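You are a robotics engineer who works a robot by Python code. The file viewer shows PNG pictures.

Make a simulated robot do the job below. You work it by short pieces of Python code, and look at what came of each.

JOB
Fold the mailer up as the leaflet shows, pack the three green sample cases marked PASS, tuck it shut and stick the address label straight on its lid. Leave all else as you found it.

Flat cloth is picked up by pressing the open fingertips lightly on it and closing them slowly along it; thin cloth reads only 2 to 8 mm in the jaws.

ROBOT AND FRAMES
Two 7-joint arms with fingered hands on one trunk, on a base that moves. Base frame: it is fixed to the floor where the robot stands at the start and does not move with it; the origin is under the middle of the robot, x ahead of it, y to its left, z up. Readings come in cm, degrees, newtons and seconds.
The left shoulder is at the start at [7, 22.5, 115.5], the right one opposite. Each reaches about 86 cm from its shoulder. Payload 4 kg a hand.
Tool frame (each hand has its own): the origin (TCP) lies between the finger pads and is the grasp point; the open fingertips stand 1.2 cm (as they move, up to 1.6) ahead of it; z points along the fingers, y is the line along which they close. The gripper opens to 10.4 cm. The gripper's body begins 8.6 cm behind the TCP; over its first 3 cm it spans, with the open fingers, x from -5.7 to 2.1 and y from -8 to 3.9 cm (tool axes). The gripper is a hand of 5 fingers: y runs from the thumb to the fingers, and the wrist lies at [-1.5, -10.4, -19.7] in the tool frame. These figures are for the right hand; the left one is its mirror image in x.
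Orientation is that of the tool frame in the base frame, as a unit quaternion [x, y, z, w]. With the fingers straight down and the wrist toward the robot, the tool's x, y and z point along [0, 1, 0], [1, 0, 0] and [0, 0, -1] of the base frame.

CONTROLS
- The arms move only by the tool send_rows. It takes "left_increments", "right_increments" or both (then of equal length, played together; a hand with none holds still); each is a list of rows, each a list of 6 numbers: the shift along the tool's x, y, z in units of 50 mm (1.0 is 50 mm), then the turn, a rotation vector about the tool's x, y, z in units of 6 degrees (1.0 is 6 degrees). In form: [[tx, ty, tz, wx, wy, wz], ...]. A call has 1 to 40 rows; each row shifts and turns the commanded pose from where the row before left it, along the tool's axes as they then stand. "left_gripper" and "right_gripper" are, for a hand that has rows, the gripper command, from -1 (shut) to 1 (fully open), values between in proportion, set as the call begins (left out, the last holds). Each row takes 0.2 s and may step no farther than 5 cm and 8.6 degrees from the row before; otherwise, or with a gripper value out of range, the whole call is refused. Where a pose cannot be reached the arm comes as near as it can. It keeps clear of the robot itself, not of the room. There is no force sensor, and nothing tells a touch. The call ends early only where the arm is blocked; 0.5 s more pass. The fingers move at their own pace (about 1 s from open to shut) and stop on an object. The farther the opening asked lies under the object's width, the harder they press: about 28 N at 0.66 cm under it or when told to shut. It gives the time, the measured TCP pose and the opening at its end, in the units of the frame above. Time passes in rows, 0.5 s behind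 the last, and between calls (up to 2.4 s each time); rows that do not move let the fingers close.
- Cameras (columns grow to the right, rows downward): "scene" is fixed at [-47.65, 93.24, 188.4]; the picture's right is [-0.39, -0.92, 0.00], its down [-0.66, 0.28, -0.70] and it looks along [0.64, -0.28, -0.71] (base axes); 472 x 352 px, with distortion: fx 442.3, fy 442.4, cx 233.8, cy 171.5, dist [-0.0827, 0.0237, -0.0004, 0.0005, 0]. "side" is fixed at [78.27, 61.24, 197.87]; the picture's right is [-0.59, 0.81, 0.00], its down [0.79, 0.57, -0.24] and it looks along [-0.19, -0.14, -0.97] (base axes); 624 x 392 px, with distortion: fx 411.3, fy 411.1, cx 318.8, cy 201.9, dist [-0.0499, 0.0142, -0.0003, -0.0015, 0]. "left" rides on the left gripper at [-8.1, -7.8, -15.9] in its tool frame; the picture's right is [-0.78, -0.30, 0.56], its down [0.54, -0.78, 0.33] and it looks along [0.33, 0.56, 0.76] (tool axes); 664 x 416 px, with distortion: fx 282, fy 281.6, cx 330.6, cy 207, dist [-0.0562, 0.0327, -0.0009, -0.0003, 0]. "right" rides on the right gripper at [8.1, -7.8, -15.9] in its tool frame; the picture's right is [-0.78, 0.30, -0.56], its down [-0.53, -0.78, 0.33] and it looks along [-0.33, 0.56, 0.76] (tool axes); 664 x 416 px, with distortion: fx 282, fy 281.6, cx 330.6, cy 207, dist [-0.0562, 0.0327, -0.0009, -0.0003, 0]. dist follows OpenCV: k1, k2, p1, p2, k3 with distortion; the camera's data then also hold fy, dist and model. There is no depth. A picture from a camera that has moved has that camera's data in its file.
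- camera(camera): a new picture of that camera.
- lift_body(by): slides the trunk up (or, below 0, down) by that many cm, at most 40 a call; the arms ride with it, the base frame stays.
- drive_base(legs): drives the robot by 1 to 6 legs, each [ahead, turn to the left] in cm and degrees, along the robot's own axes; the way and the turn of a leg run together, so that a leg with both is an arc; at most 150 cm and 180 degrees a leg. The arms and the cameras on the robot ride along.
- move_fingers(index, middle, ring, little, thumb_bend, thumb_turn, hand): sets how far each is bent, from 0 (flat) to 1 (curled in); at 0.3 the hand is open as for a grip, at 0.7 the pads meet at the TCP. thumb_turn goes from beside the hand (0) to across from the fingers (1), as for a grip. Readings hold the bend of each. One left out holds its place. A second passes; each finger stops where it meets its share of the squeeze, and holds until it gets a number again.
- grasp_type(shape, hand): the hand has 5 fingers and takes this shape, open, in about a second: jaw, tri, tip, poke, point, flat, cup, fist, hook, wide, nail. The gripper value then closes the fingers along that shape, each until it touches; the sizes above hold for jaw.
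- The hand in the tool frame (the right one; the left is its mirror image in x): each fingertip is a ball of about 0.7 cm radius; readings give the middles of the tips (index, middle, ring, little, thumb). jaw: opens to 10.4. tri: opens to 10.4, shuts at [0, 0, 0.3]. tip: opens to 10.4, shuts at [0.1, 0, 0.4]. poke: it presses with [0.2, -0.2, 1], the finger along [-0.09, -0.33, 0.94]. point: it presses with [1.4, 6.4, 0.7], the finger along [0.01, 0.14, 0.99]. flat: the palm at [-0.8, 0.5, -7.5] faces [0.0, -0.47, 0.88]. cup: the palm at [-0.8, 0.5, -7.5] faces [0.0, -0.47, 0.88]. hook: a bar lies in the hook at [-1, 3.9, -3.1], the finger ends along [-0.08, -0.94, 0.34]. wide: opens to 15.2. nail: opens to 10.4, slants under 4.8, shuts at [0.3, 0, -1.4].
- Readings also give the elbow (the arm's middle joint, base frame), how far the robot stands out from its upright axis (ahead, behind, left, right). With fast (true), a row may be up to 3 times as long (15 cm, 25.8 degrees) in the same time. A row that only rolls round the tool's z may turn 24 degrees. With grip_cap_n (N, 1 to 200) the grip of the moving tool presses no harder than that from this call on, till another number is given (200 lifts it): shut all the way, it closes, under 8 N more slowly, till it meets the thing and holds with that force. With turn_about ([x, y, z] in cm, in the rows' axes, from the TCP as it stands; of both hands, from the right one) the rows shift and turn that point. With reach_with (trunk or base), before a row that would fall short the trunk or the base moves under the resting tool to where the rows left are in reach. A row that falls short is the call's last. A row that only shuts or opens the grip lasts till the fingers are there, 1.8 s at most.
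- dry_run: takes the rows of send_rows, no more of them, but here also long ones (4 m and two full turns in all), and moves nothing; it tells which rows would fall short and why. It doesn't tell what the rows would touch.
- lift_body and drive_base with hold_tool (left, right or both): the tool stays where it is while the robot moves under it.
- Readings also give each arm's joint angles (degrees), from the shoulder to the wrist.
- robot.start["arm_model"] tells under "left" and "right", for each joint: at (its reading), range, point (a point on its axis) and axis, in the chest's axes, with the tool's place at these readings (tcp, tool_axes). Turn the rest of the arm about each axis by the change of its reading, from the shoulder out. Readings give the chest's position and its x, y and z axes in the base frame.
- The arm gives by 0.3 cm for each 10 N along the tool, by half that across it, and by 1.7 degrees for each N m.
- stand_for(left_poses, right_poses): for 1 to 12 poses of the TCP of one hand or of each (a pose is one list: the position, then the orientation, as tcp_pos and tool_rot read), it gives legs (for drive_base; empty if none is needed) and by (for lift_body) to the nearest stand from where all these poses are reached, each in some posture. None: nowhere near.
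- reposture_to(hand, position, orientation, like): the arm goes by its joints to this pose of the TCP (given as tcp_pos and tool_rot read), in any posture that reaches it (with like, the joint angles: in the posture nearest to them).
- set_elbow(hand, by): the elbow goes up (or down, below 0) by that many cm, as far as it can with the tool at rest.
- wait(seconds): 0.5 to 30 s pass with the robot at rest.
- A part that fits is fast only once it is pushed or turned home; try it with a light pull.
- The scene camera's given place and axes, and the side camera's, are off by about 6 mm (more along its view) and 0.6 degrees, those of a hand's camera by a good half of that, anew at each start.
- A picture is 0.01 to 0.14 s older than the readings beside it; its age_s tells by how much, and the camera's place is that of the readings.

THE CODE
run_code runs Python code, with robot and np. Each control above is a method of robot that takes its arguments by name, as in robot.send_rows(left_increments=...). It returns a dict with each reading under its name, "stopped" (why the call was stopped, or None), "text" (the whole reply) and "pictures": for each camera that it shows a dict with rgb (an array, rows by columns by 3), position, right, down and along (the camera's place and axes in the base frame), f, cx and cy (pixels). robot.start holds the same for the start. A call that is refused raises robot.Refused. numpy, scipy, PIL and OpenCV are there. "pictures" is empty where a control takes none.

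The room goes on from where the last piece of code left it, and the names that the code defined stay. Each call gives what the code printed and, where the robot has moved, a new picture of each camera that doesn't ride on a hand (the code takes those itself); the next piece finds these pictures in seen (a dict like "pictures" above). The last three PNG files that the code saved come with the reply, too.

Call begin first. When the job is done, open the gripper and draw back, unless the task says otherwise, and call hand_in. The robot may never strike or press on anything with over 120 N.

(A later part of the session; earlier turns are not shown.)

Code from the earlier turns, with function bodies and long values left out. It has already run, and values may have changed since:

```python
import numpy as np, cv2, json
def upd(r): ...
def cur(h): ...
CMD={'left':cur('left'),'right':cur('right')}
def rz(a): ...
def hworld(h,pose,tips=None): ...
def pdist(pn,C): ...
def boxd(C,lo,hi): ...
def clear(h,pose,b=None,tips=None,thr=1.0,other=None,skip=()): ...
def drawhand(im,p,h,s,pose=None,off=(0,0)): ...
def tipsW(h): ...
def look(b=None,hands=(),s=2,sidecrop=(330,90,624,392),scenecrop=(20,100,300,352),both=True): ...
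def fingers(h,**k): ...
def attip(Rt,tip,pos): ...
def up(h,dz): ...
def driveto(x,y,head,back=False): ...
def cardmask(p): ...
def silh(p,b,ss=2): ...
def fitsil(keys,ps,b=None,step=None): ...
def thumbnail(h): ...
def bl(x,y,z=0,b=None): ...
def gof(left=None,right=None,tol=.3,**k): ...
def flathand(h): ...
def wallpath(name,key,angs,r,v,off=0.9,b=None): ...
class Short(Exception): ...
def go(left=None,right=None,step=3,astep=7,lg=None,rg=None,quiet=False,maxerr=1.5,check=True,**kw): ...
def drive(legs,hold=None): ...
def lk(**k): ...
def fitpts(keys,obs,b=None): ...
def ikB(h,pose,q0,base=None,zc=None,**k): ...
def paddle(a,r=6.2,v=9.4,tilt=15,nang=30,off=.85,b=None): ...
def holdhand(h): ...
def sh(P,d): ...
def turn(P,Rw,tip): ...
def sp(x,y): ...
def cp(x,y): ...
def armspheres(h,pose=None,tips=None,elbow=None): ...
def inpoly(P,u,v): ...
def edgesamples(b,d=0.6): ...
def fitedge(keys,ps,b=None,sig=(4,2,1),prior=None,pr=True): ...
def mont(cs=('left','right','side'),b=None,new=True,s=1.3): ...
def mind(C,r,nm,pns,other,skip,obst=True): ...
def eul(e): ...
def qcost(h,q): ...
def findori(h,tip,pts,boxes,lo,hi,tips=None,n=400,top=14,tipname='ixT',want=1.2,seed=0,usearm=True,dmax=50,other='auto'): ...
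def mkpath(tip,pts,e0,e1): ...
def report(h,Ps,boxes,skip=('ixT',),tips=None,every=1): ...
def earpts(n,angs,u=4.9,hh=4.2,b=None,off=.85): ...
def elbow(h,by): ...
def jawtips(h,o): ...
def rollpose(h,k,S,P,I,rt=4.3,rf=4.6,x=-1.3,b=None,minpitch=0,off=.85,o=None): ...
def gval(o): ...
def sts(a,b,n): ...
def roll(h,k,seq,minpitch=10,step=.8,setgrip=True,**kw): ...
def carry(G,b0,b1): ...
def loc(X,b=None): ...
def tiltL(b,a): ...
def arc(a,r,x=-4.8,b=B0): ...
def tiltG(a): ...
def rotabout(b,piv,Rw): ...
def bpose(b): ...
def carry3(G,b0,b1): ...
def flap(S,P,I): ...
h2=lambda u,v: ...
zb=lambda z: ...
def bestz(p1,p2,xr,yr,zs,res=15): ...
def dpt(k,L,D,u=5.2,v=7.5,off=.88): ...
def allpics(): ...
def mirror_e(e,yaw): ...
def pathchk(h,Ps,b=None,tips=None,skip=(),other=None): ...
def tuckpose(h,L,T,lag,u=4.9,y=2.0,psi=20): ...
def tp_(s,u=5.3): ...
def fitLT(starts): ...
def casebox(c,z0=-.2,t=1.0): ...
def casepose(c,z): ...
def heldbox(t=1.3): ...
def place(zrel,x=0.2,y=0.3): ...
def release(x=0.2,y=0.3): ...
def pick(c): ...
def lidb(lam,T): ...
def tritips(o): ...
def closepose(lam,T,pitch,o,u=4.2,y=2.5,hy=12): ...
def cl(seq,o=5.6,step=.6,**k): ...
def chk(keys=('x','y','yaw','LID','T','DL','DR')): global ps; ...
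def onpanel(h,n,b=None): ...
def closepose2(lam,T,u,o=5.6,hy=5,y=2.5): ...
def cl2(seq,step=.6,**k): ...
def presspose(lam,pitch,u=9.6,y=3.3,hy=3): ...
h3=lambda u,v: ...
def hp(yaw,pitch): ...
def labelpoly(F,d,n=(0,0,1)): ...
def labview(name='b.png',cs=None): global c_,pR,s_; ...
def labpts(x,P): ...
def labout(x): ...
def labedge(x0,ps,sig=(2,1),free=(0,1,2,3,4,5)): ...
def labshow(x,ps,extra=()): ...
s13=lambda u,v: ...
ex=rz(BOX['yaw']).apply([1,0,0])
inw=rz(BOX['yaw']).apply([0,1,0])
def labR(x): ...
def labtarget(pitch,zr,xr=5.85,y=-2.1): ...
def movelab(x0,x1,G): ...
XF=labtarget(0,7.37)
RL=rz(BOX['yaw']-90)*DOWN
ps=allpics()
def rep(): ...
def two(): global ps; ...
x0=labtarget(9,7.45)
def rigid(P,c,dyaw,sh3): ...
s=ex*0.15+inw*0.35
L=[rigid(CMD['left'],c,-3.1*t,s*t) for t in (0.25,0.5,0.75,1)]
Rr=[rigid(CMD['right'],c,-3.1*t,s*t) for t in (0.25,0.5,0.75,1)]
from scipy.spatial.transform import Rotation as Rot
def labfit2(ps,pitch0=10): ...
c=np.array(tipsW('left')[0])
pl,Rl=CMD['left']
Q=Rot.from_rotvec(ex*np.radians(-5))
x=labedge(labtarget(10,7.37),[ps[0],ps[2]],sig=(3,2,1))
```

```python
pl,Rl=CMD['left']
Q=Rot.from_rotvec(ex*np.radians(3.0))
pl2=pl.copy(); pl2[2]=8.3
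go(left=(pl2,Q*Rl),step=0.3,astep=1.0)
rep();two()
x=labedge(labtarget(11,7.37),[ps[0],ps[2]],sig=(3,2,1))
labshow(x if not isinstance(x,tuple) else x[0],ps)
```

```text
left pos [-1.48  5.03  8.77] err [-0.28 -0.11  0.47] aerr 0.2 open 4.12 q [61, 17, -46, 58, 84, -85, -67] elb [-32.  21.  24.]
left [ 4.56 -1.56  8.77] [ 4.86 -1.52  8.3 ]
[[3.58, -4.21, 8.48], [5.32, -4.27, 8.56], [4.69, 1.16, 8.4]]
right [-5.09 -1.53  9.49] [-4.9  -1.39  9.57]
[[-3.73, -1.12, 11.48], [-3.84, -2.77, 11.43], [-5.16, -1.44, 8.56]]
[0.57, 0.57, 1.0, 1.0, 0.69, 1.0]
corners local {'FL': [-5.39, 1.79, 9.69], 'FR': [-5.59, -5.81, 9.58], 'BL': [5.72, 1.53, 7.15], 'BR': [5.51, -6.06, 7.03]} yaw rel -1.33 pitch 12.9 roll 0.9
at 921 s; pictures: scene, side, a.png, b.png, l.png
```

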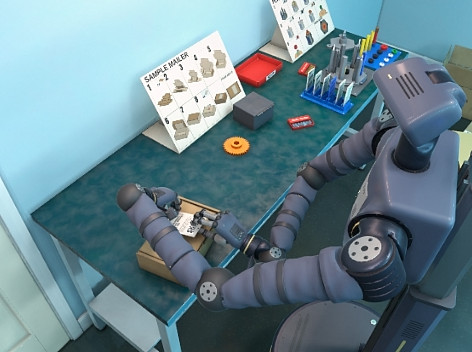

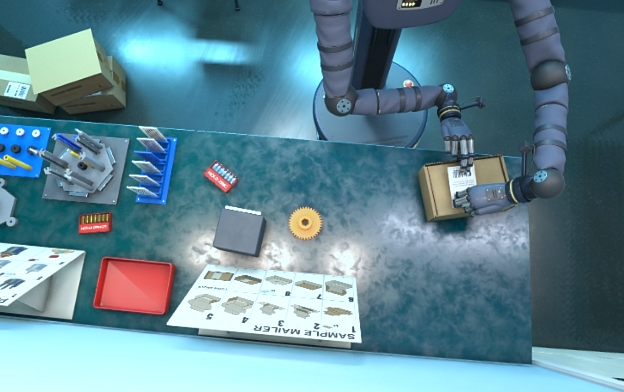

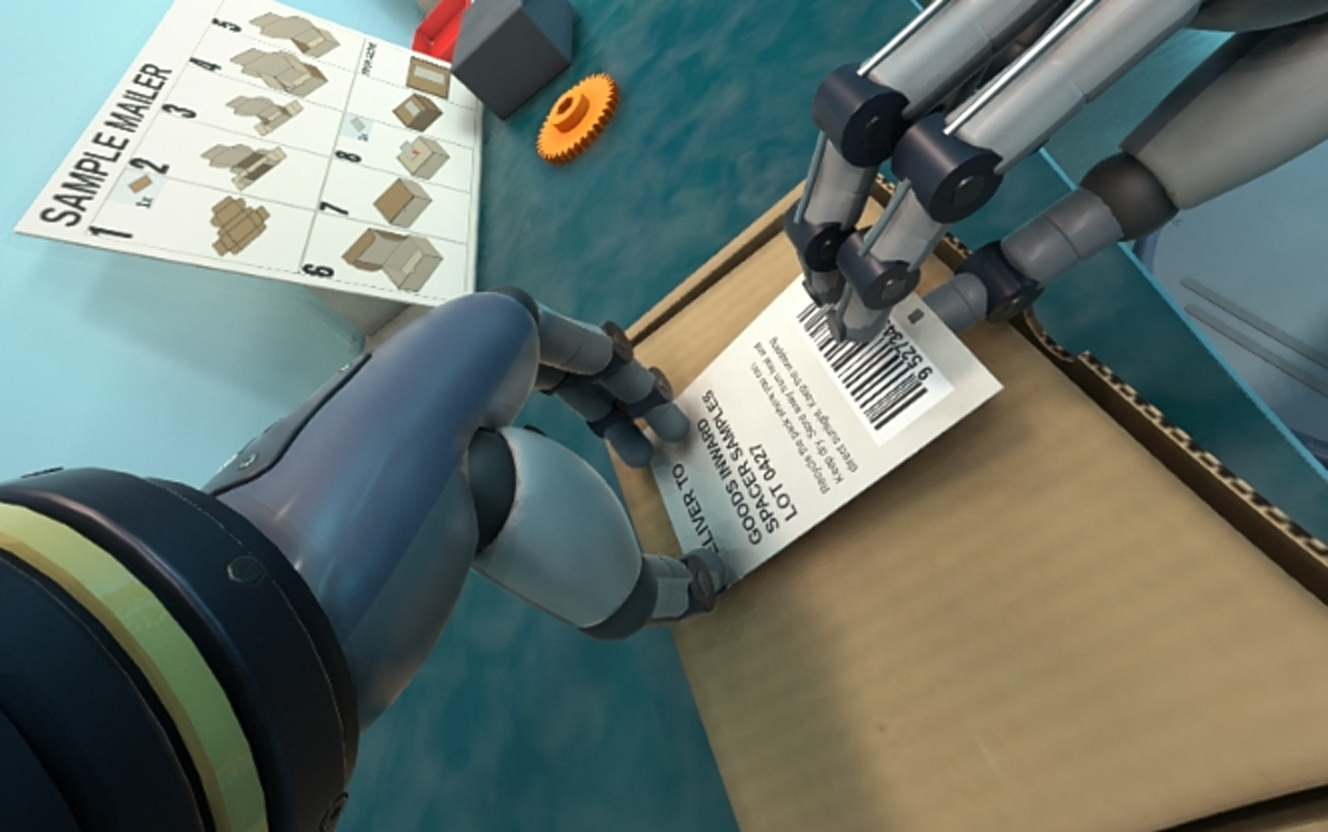

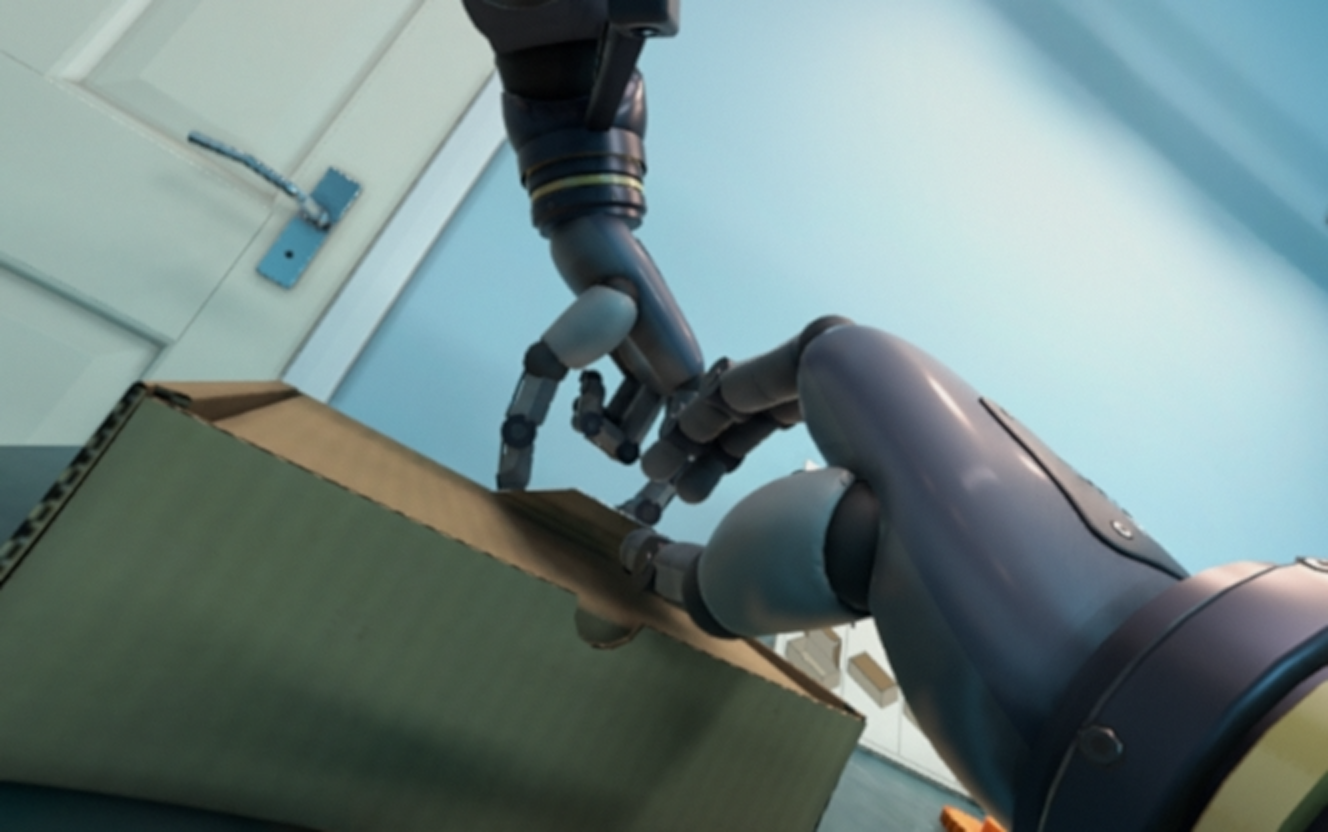

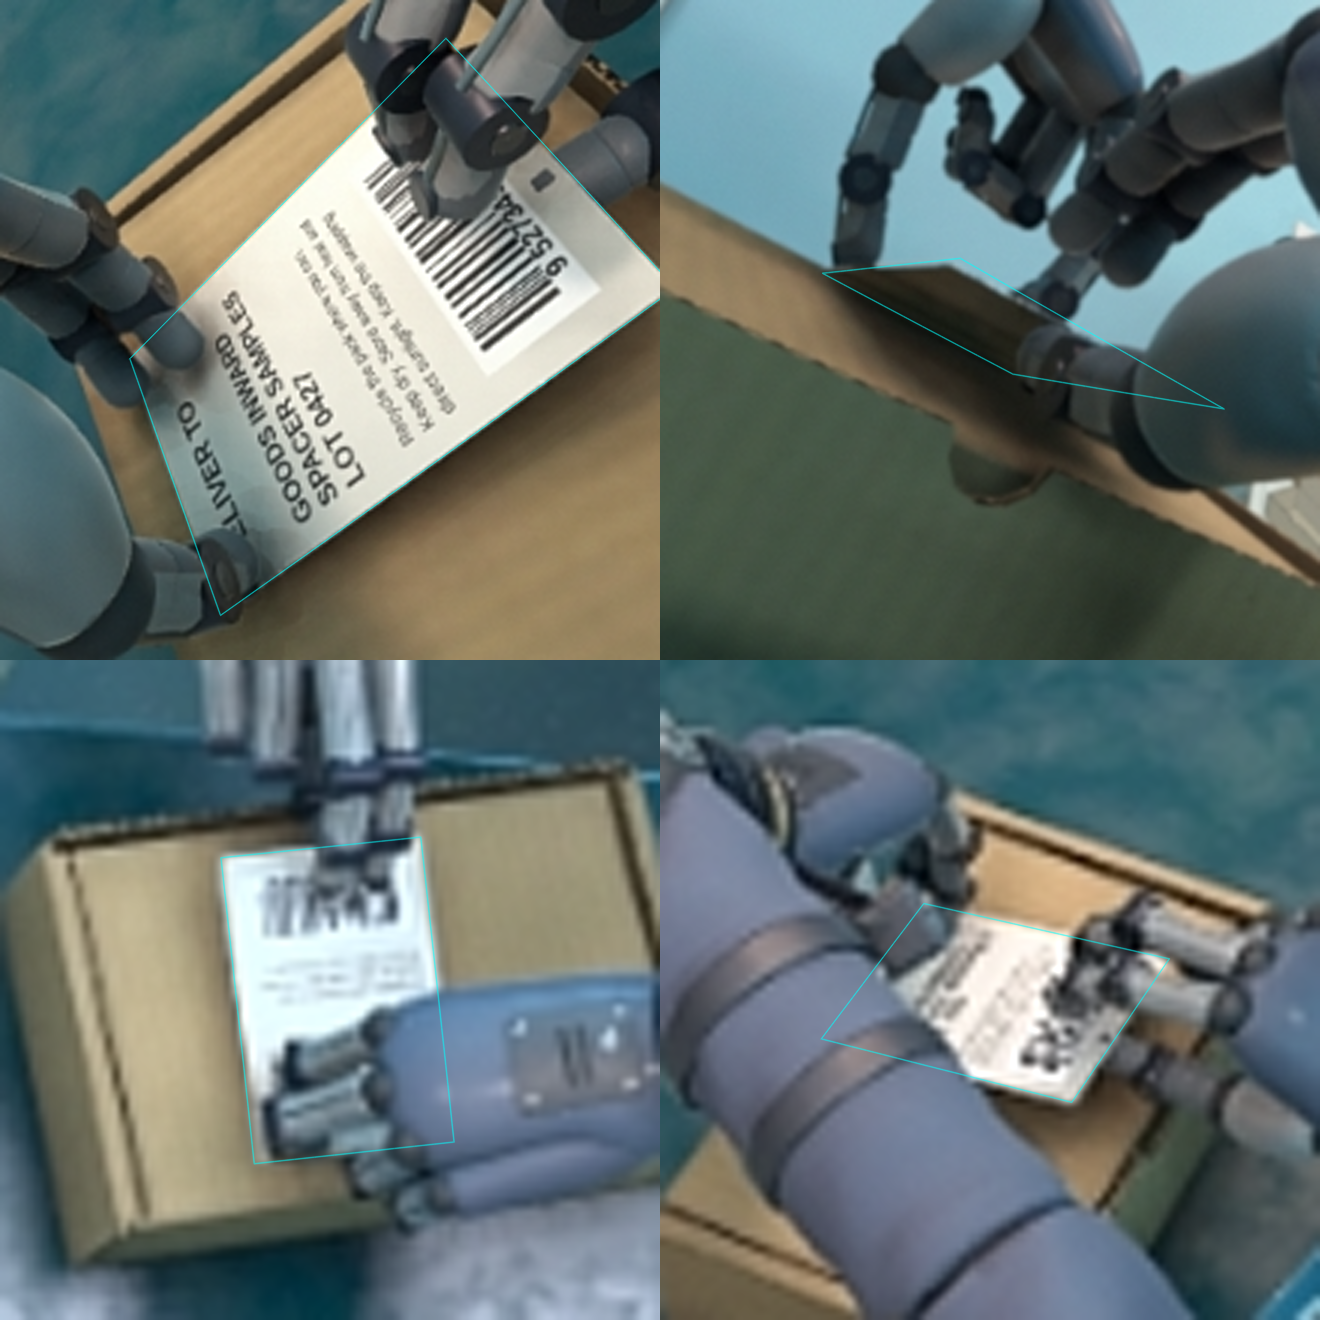

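```python
c=bl(4.5,-1.6,7.37)
L=[rigid(CMD['left'],c,1.1*t,np.zeros(3)) for t in (0.5,1)]
Rr=[rigid(CMD['right'],c,1.1*t,np.zeros(3)) for t in (0.5,1)]
go(left=L,right=Rr,step=0.3,quiet=True)
p,R=CMD['right']
go(right=(p-ex*0.5+np.array([0,0,-0.15]),R),step=0.25)
rep();two()
x=labedge(labtarget(10,7.37),[ps[0],ps[2]],sig=(3,2,1))
labshow(x if not isinstance(x,tuple) else x[0],ps)
```

```text
right pos [-11.44   2.76   9.44] err [-0.24 -0.09  0.02] aerr 0.3 open 1.86 q [38, 4, -91, 91, -64, -94, 94] elb [-27. -33.  12.]
left [ 4.55 -1.71  8.69] [ 4.86 -1.52  8.3 ]
[[3.55, -4.3, 8.46], [5.34, -4.4, 8.49], [4.65, 1.02, 8.31]]
right [-5.65 -1.61  9.44] [-5.4  -1.57  9.42]
[[-4.3, -1.17, 11.44], [-4.38, -2.83, 11.39], [-5.71, -1.52, 8.5]]
[0.57, 0.57, 1.0, 1.0, 0.69, 1.0]
corners local {'FL': [-5.35, 1.67, 9.7], 'FR': [-5.55, -5.93, 9.53], 'BL': [5.77, 1.43, 7.2], 'BR': [5.58, -6.16, 7.04]} yaw rel -1.20 pitch 12.6 roll 1.3
at 923 s; pictures: scene, side, a.png, b.png, l.png
```

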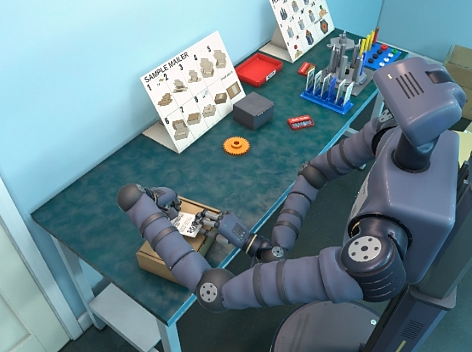

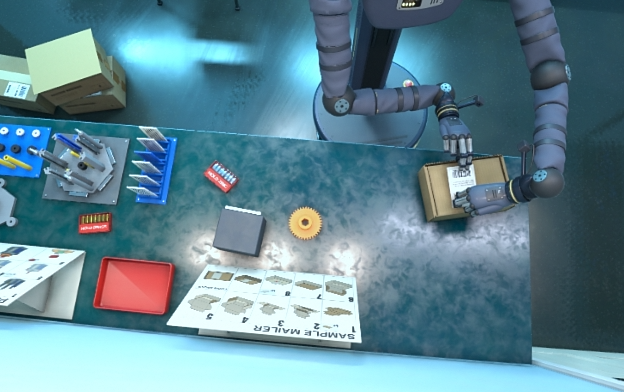

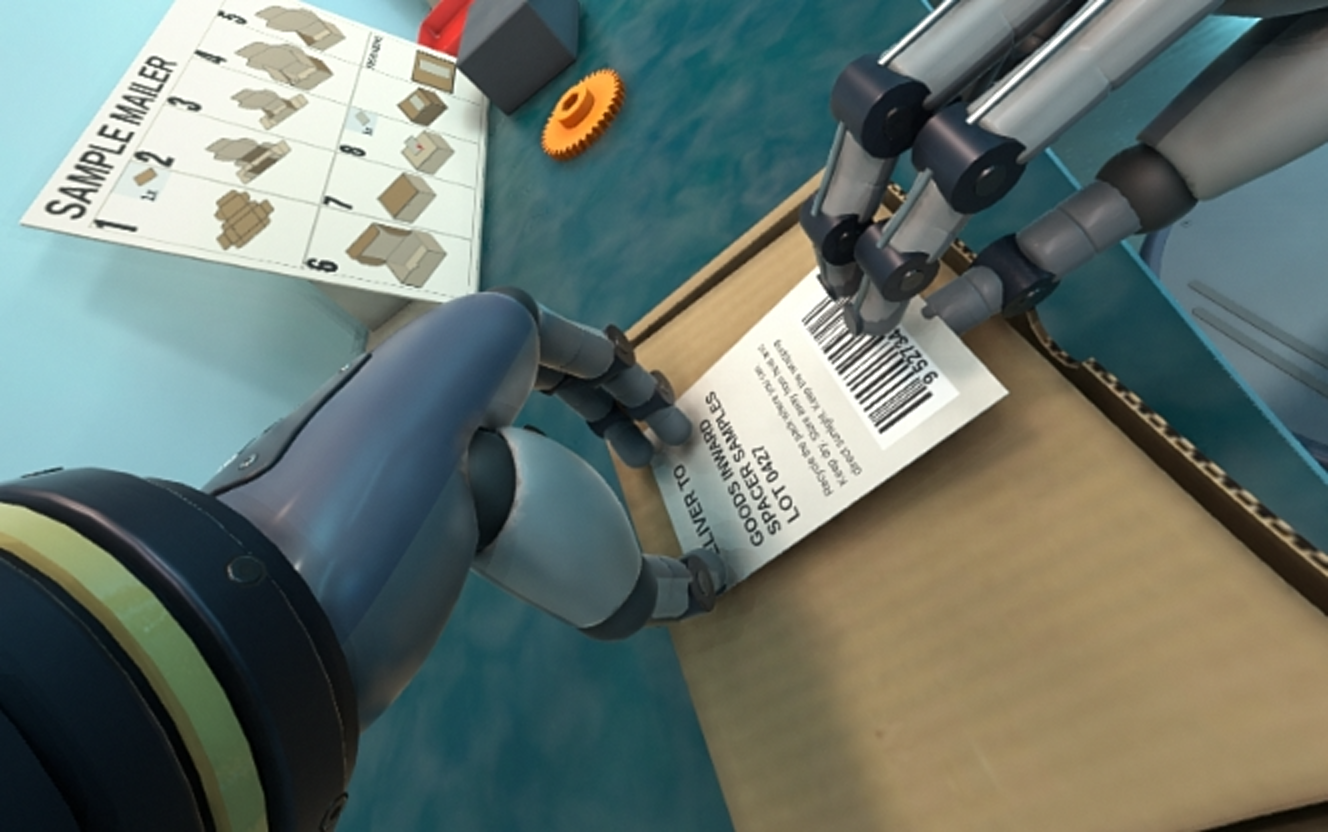

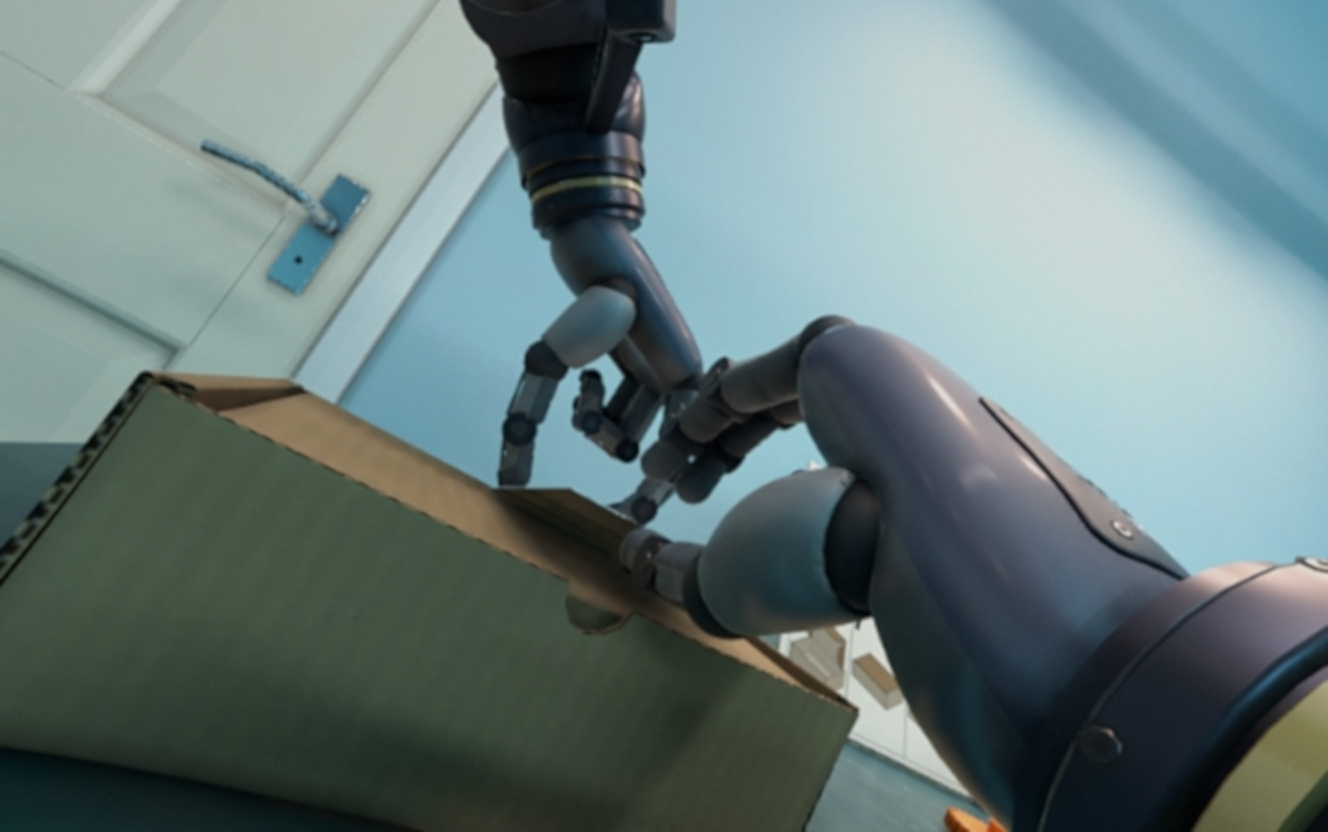

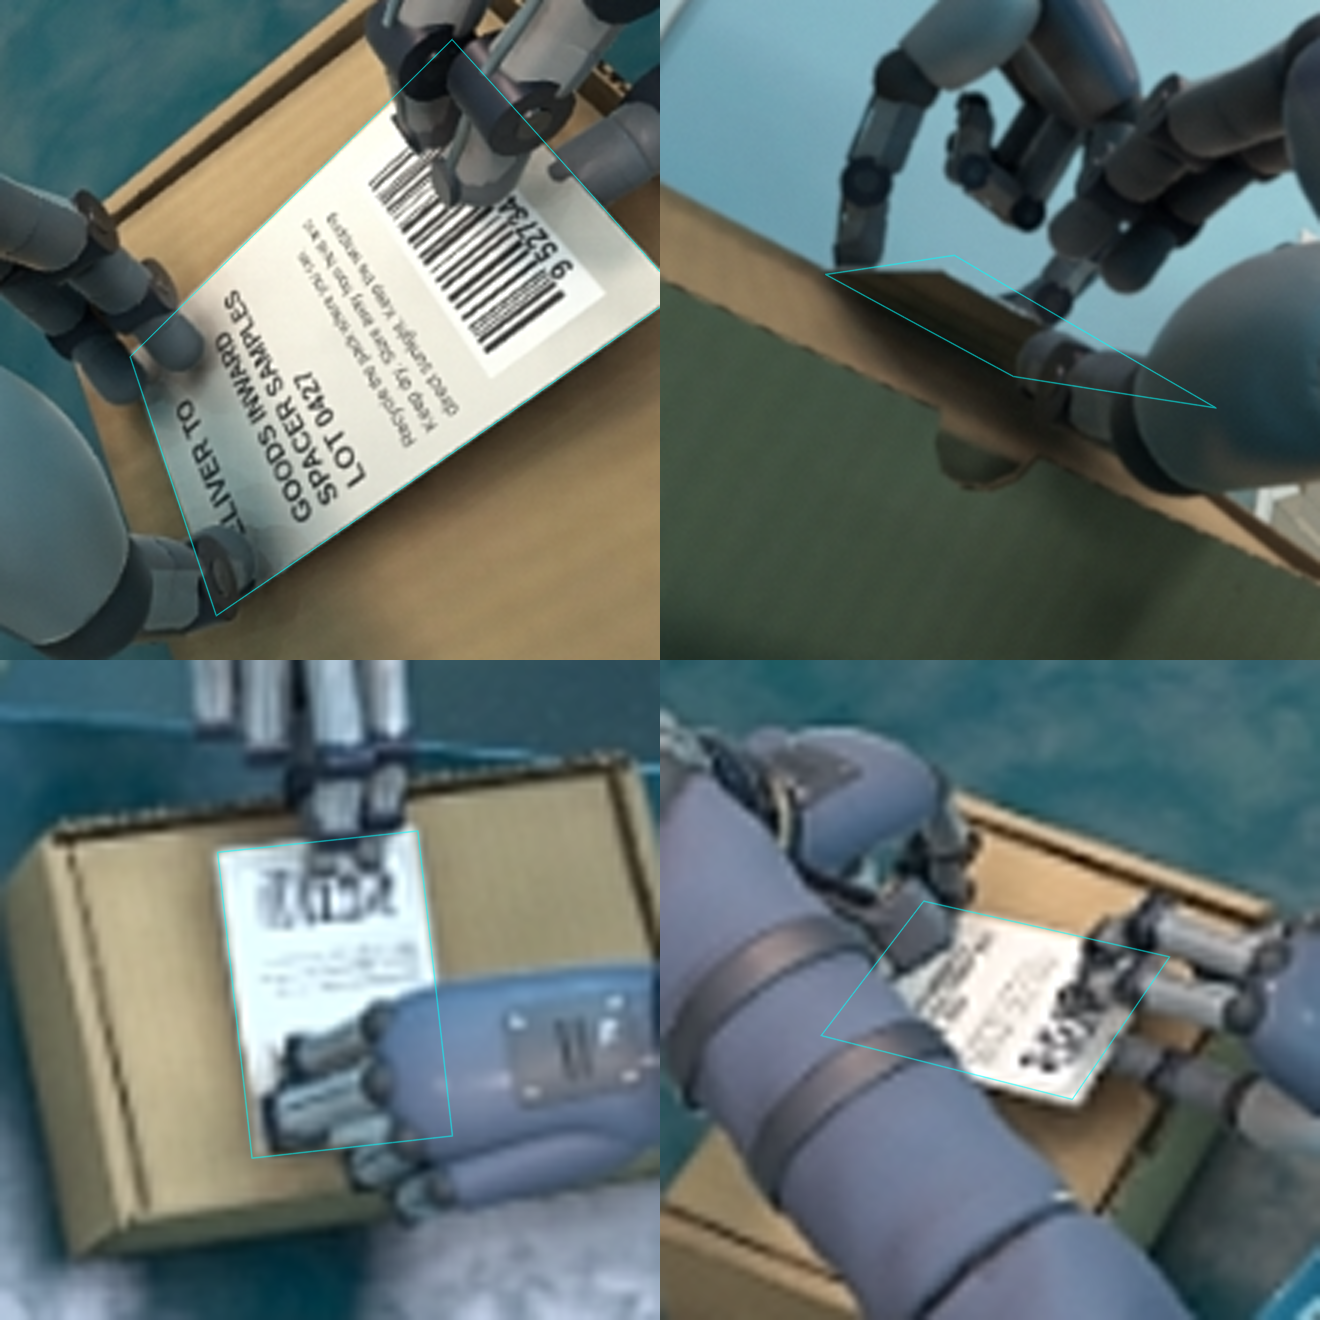

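```python
p,R=CMD['right']
go(right=(p-ex*1.6+np.array([0,0,-0.1]),R),step=0.25)
rep();two()
x=labedge(labtarget(1,7.37),[ps[0],ps[2]],sig=(4,2,1))
labshow(x if not isinstance(x,tuple) else x[0],ps)
```

```text
right pos [-12.85   2.47   9.45] err [-0.08 -0.02  0.13] aerr 0.3 open 1.72 q [37, 4, -92, 92, -65, -96, 94] elb [-28. -33.  12.]
left [ 4.6  -1.64  8.54] [ 4.86 -1.52  8.3 ]
[[3.57, -4.21, 8.27], [5.4, -4.33, 8.33], [4.69, 1.09, 8.17]]
right [-7.09 -1.58  9.45] [-7.   -1.57  9.32]
[[-5.73, -1.15, 11.44], [-5.81, -2.8, 11.39], [-7.11, -1.51, 8.65]]
[0.57, 0.57, 1.0, 1.0, 0.7, 1.0]
corners local {'FL': [-5.6, 1.61, 7.05], 'FR': [-5.66, -5.99, 6.88], 'BL': [5.8, 1.52, 6.96], 'BR': [5.73, -6.08, 6.78]} yaw rel -0.47 pitch 0.5 roll 1.3
at 925 s; pictures: scene, side, a.png, b.png, l.png
```

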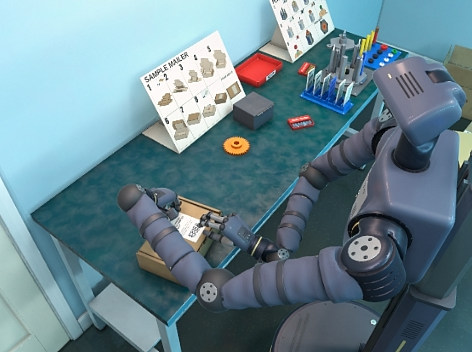

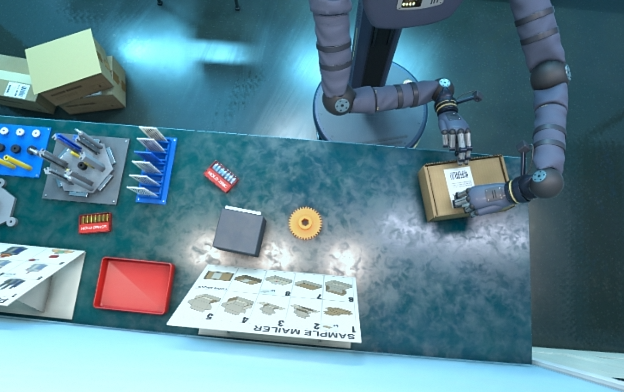

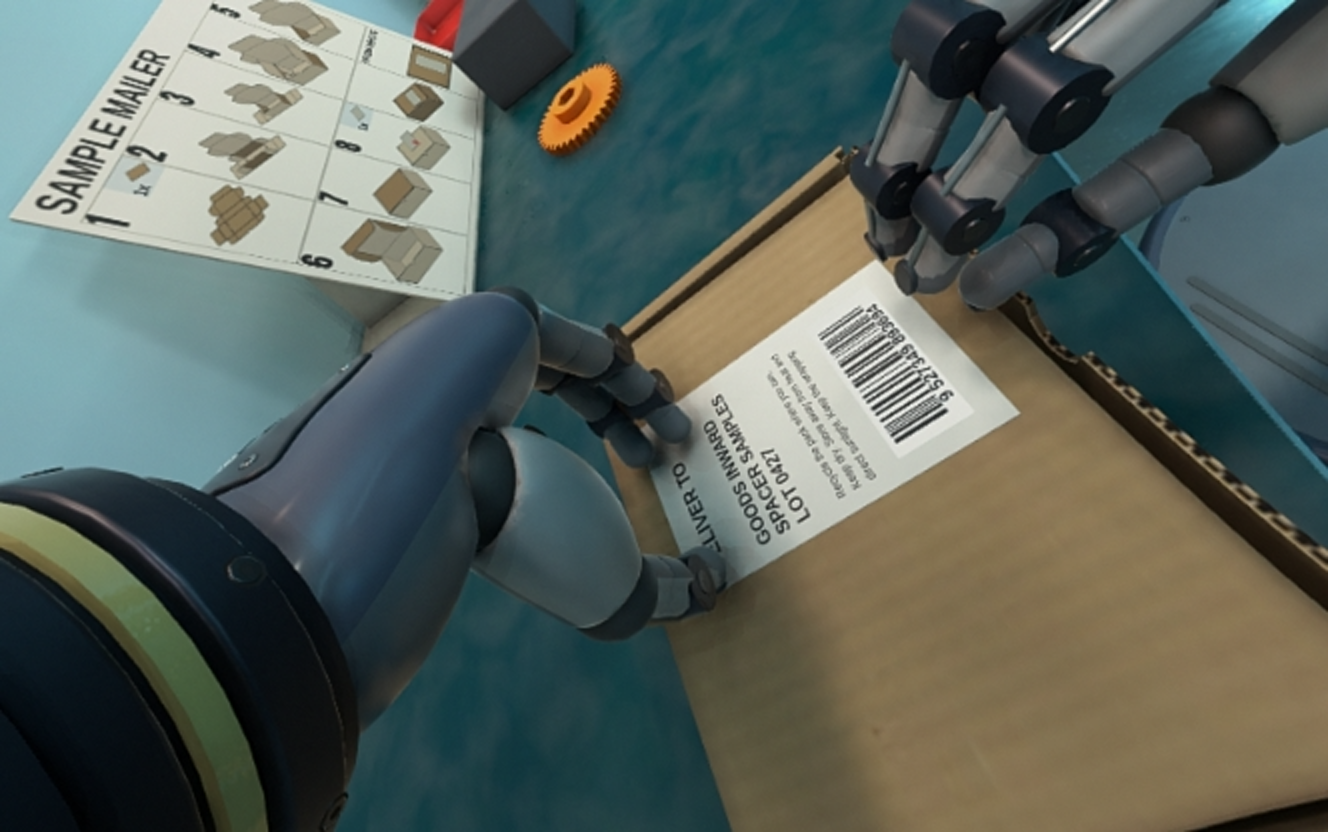

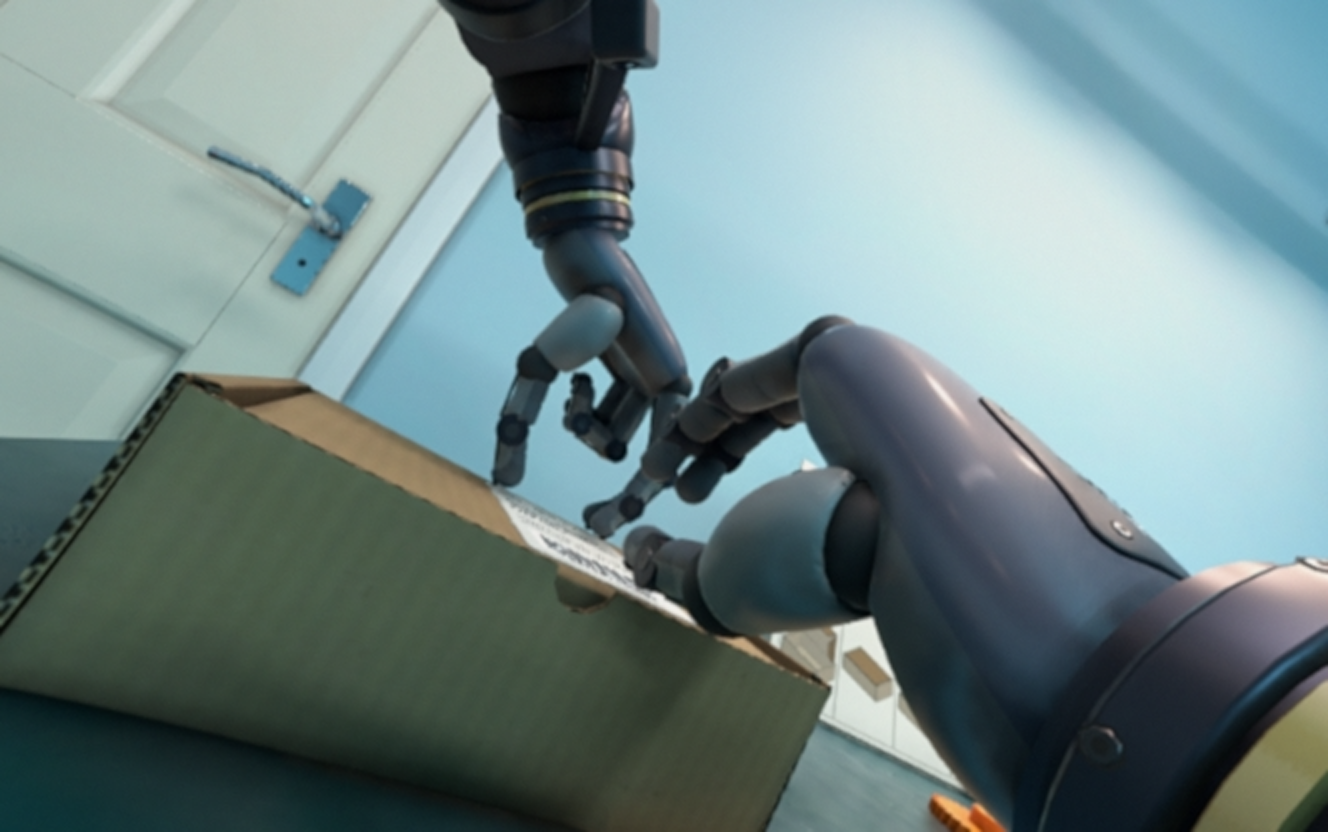

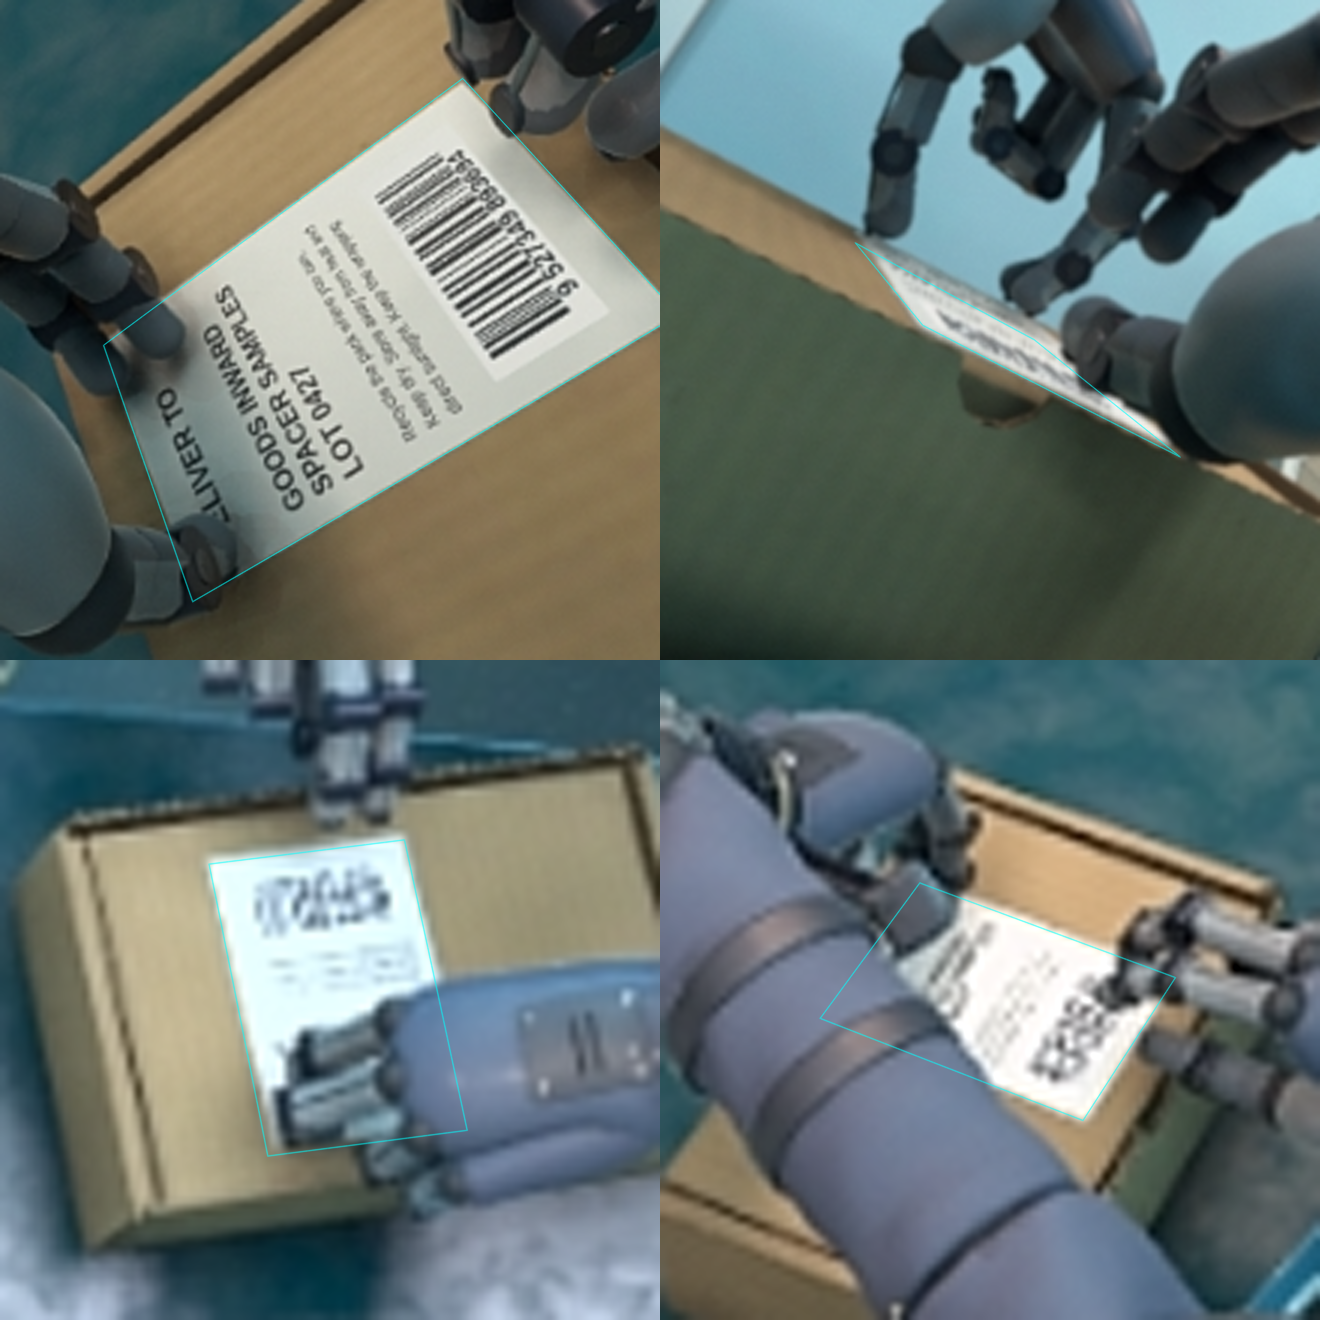

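```python
p,R=CMD['right']
go(right=(p-ex*5+np.array([0,0,1.0]),R),step=1)
pl,Rl=CMD['left']
pl2=pl.copy(); pl2[2]=7.85
go(left=(pl2,Rl),step=0.2)
upd(robot.wait(seconds=1.5))
rep();two()
```

```text
right pos [-17.88   1.26  10.32] err [-0.24 -0.12 -0.  ] aerr 0.3 open 1.72 q [30, 4, -92, 99, -73, -98, 87] elb [-31. -33.   9.]
left pos [-1.57  4.96  8.27] err [-0.37 -0.19  0.42] aerr 0.3 open 4.01 q [61, 17, -46, 59, 83, -84, -66] elb [-33.  21.  24.]
left [ 4.44 -1.67  8.29] [ 4.86 -1.52  7.85]
[[3.41, -4.24, 8.0], [5.24, -4.36, 8.06], [4.5, 1.1, 7.9]]
right [-12.26  -1.67  10.34] [-12.    -1.59  10.32]
[[-10.92, -1.23, 12.34], [-10.98, -2.89, 12.29], [-12.28, -1.6, 9.54]]
[0.57, 0.57, 1.0, 1.0, 0.7, 1.0]
at 929 s; pictures: scene, side, a.png, b.png
```

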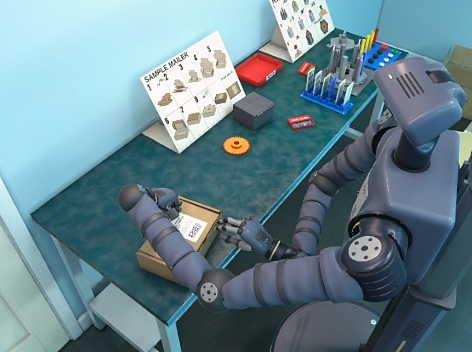

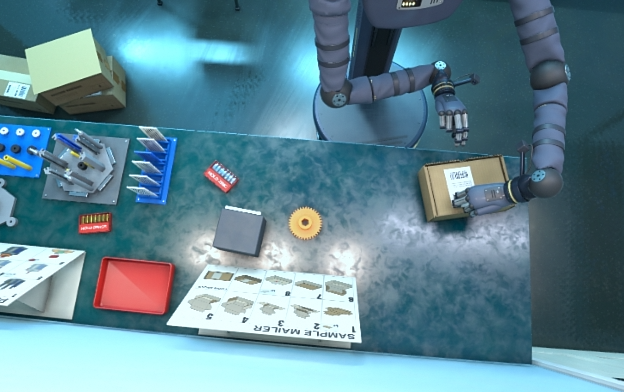

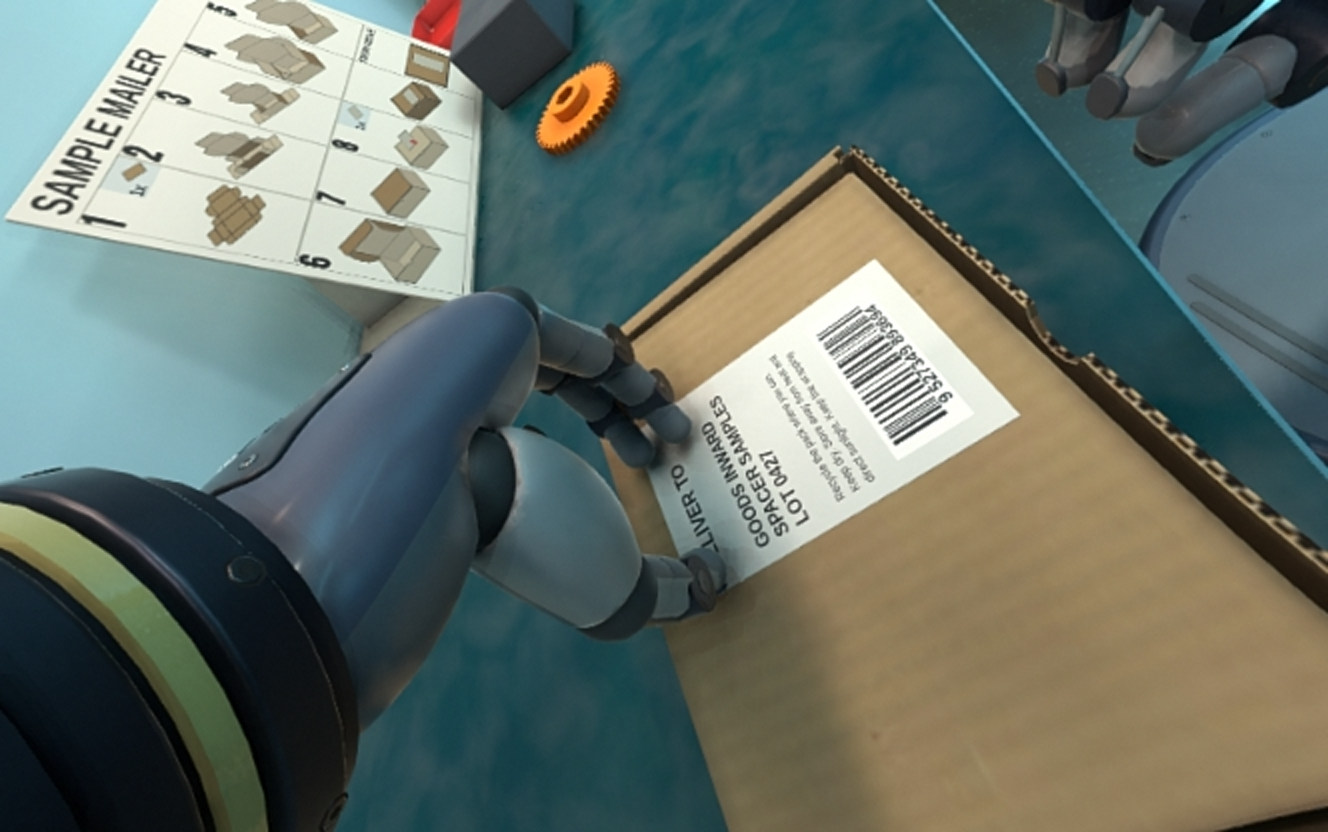

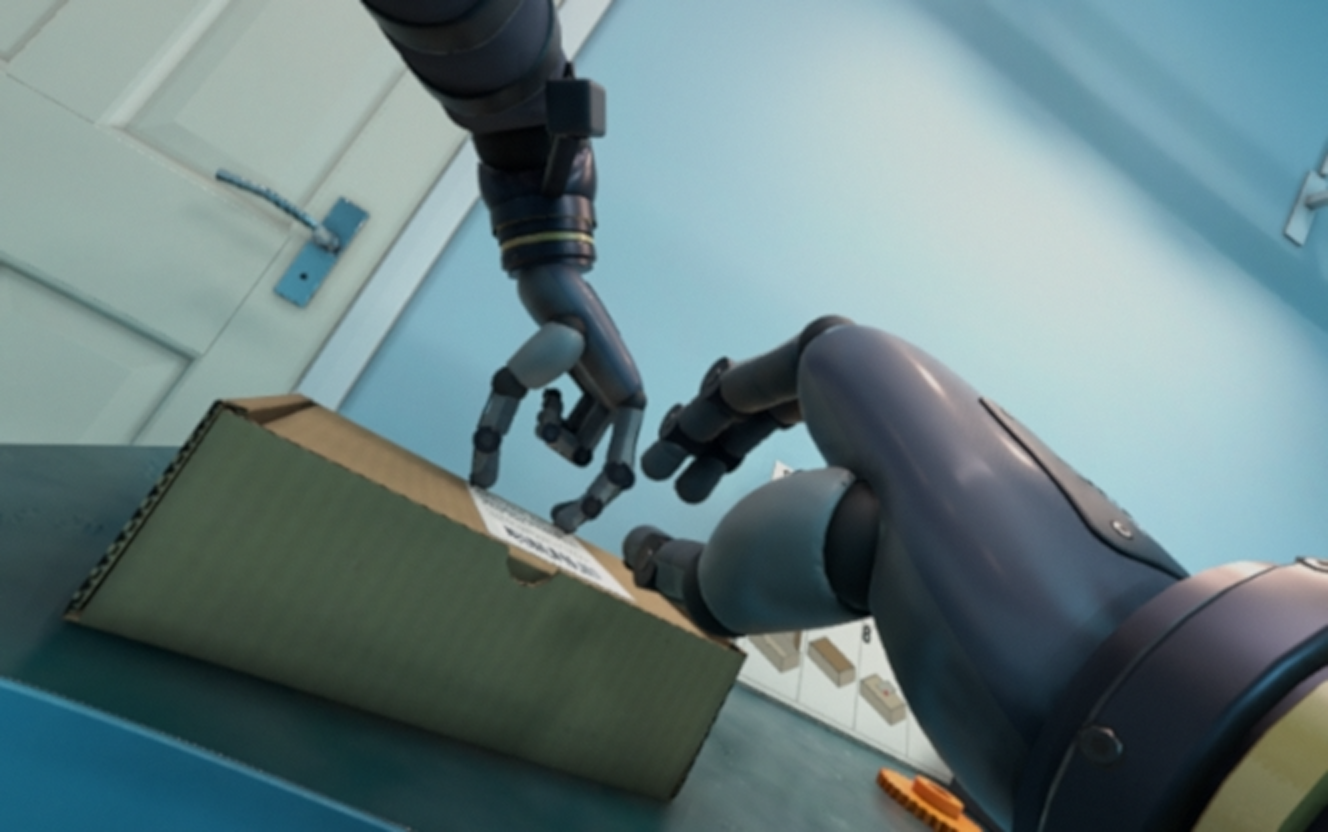

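```python
def dab(x,y,R=None,zs=8.5,want=0.35,zmin=7.2,hold=1.0):
    R=RL if R is None else R
    p,Rc=CMD['left']
    q=p.copy(); q[2]=9.8
    go(left=[(q,Rc),(bl(x,y,9.8),R),(bl(x,y,8.9),R)],step=0.8,quiet=True)
    e0=cur('left')[0][2]-CMD['left'][0][2]
    z=zs
    while True:
        go(left=(bl(x,y,z),R),step=0.2,quiet=True)
        e=cur('left')[0][2]-z
        if e>=want or z<=zmin+1e-6: break
        z=max(zmin,z-min(0.35,max(0.15,want-e+0.05)))
    upd(robot.wait(seconds=hold))
    print('dab',x,y,'cmd z',round(z,2),'err',round(cur('left')[0][2]-z,2),'free err',round(e0,2),np.round([loc(t) for t in tipsW('left')],2)[[0,1,4]].tolist())
dab(2.4,-2.2,zs=8.3)
dab(0.2,-2.2,zs=8.2)
two()
x=labedge(labtarget(0,7.2),[ps[0],ps[2]],sig=(3,2,1))
labshow(x if not isinstance(x,tuple) else x[0],ps)
```

```text
dab 2.4 -2.2 cmd z 7.71 err 0.54 free err 0.22 [[1.14, -5.13, 7.81], [2.8, -4.97, 7.82], [2.09, 0.45, 7.98]]
dab 0.2 -2.2 cmd z 7.71 err 0.52 free err 0.23 [[-1.02, -5.03, 7.78], [0.79, -5.01, 7.81], [-0.09, 0.37, 7.93]]
corners local {'FL': [-5.72, 1.53, 7.08], 'FR': [-5.71, -6.07, 6.9], 'BL': [5.68, 1.54, 7.14], 'BR': [5.69, -6.06, 6.96]} yaw rel 0.06 pitch -0.3 roll 1.3
at 940 s; pictures: scene, side, a.png, b.png, l.png
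```

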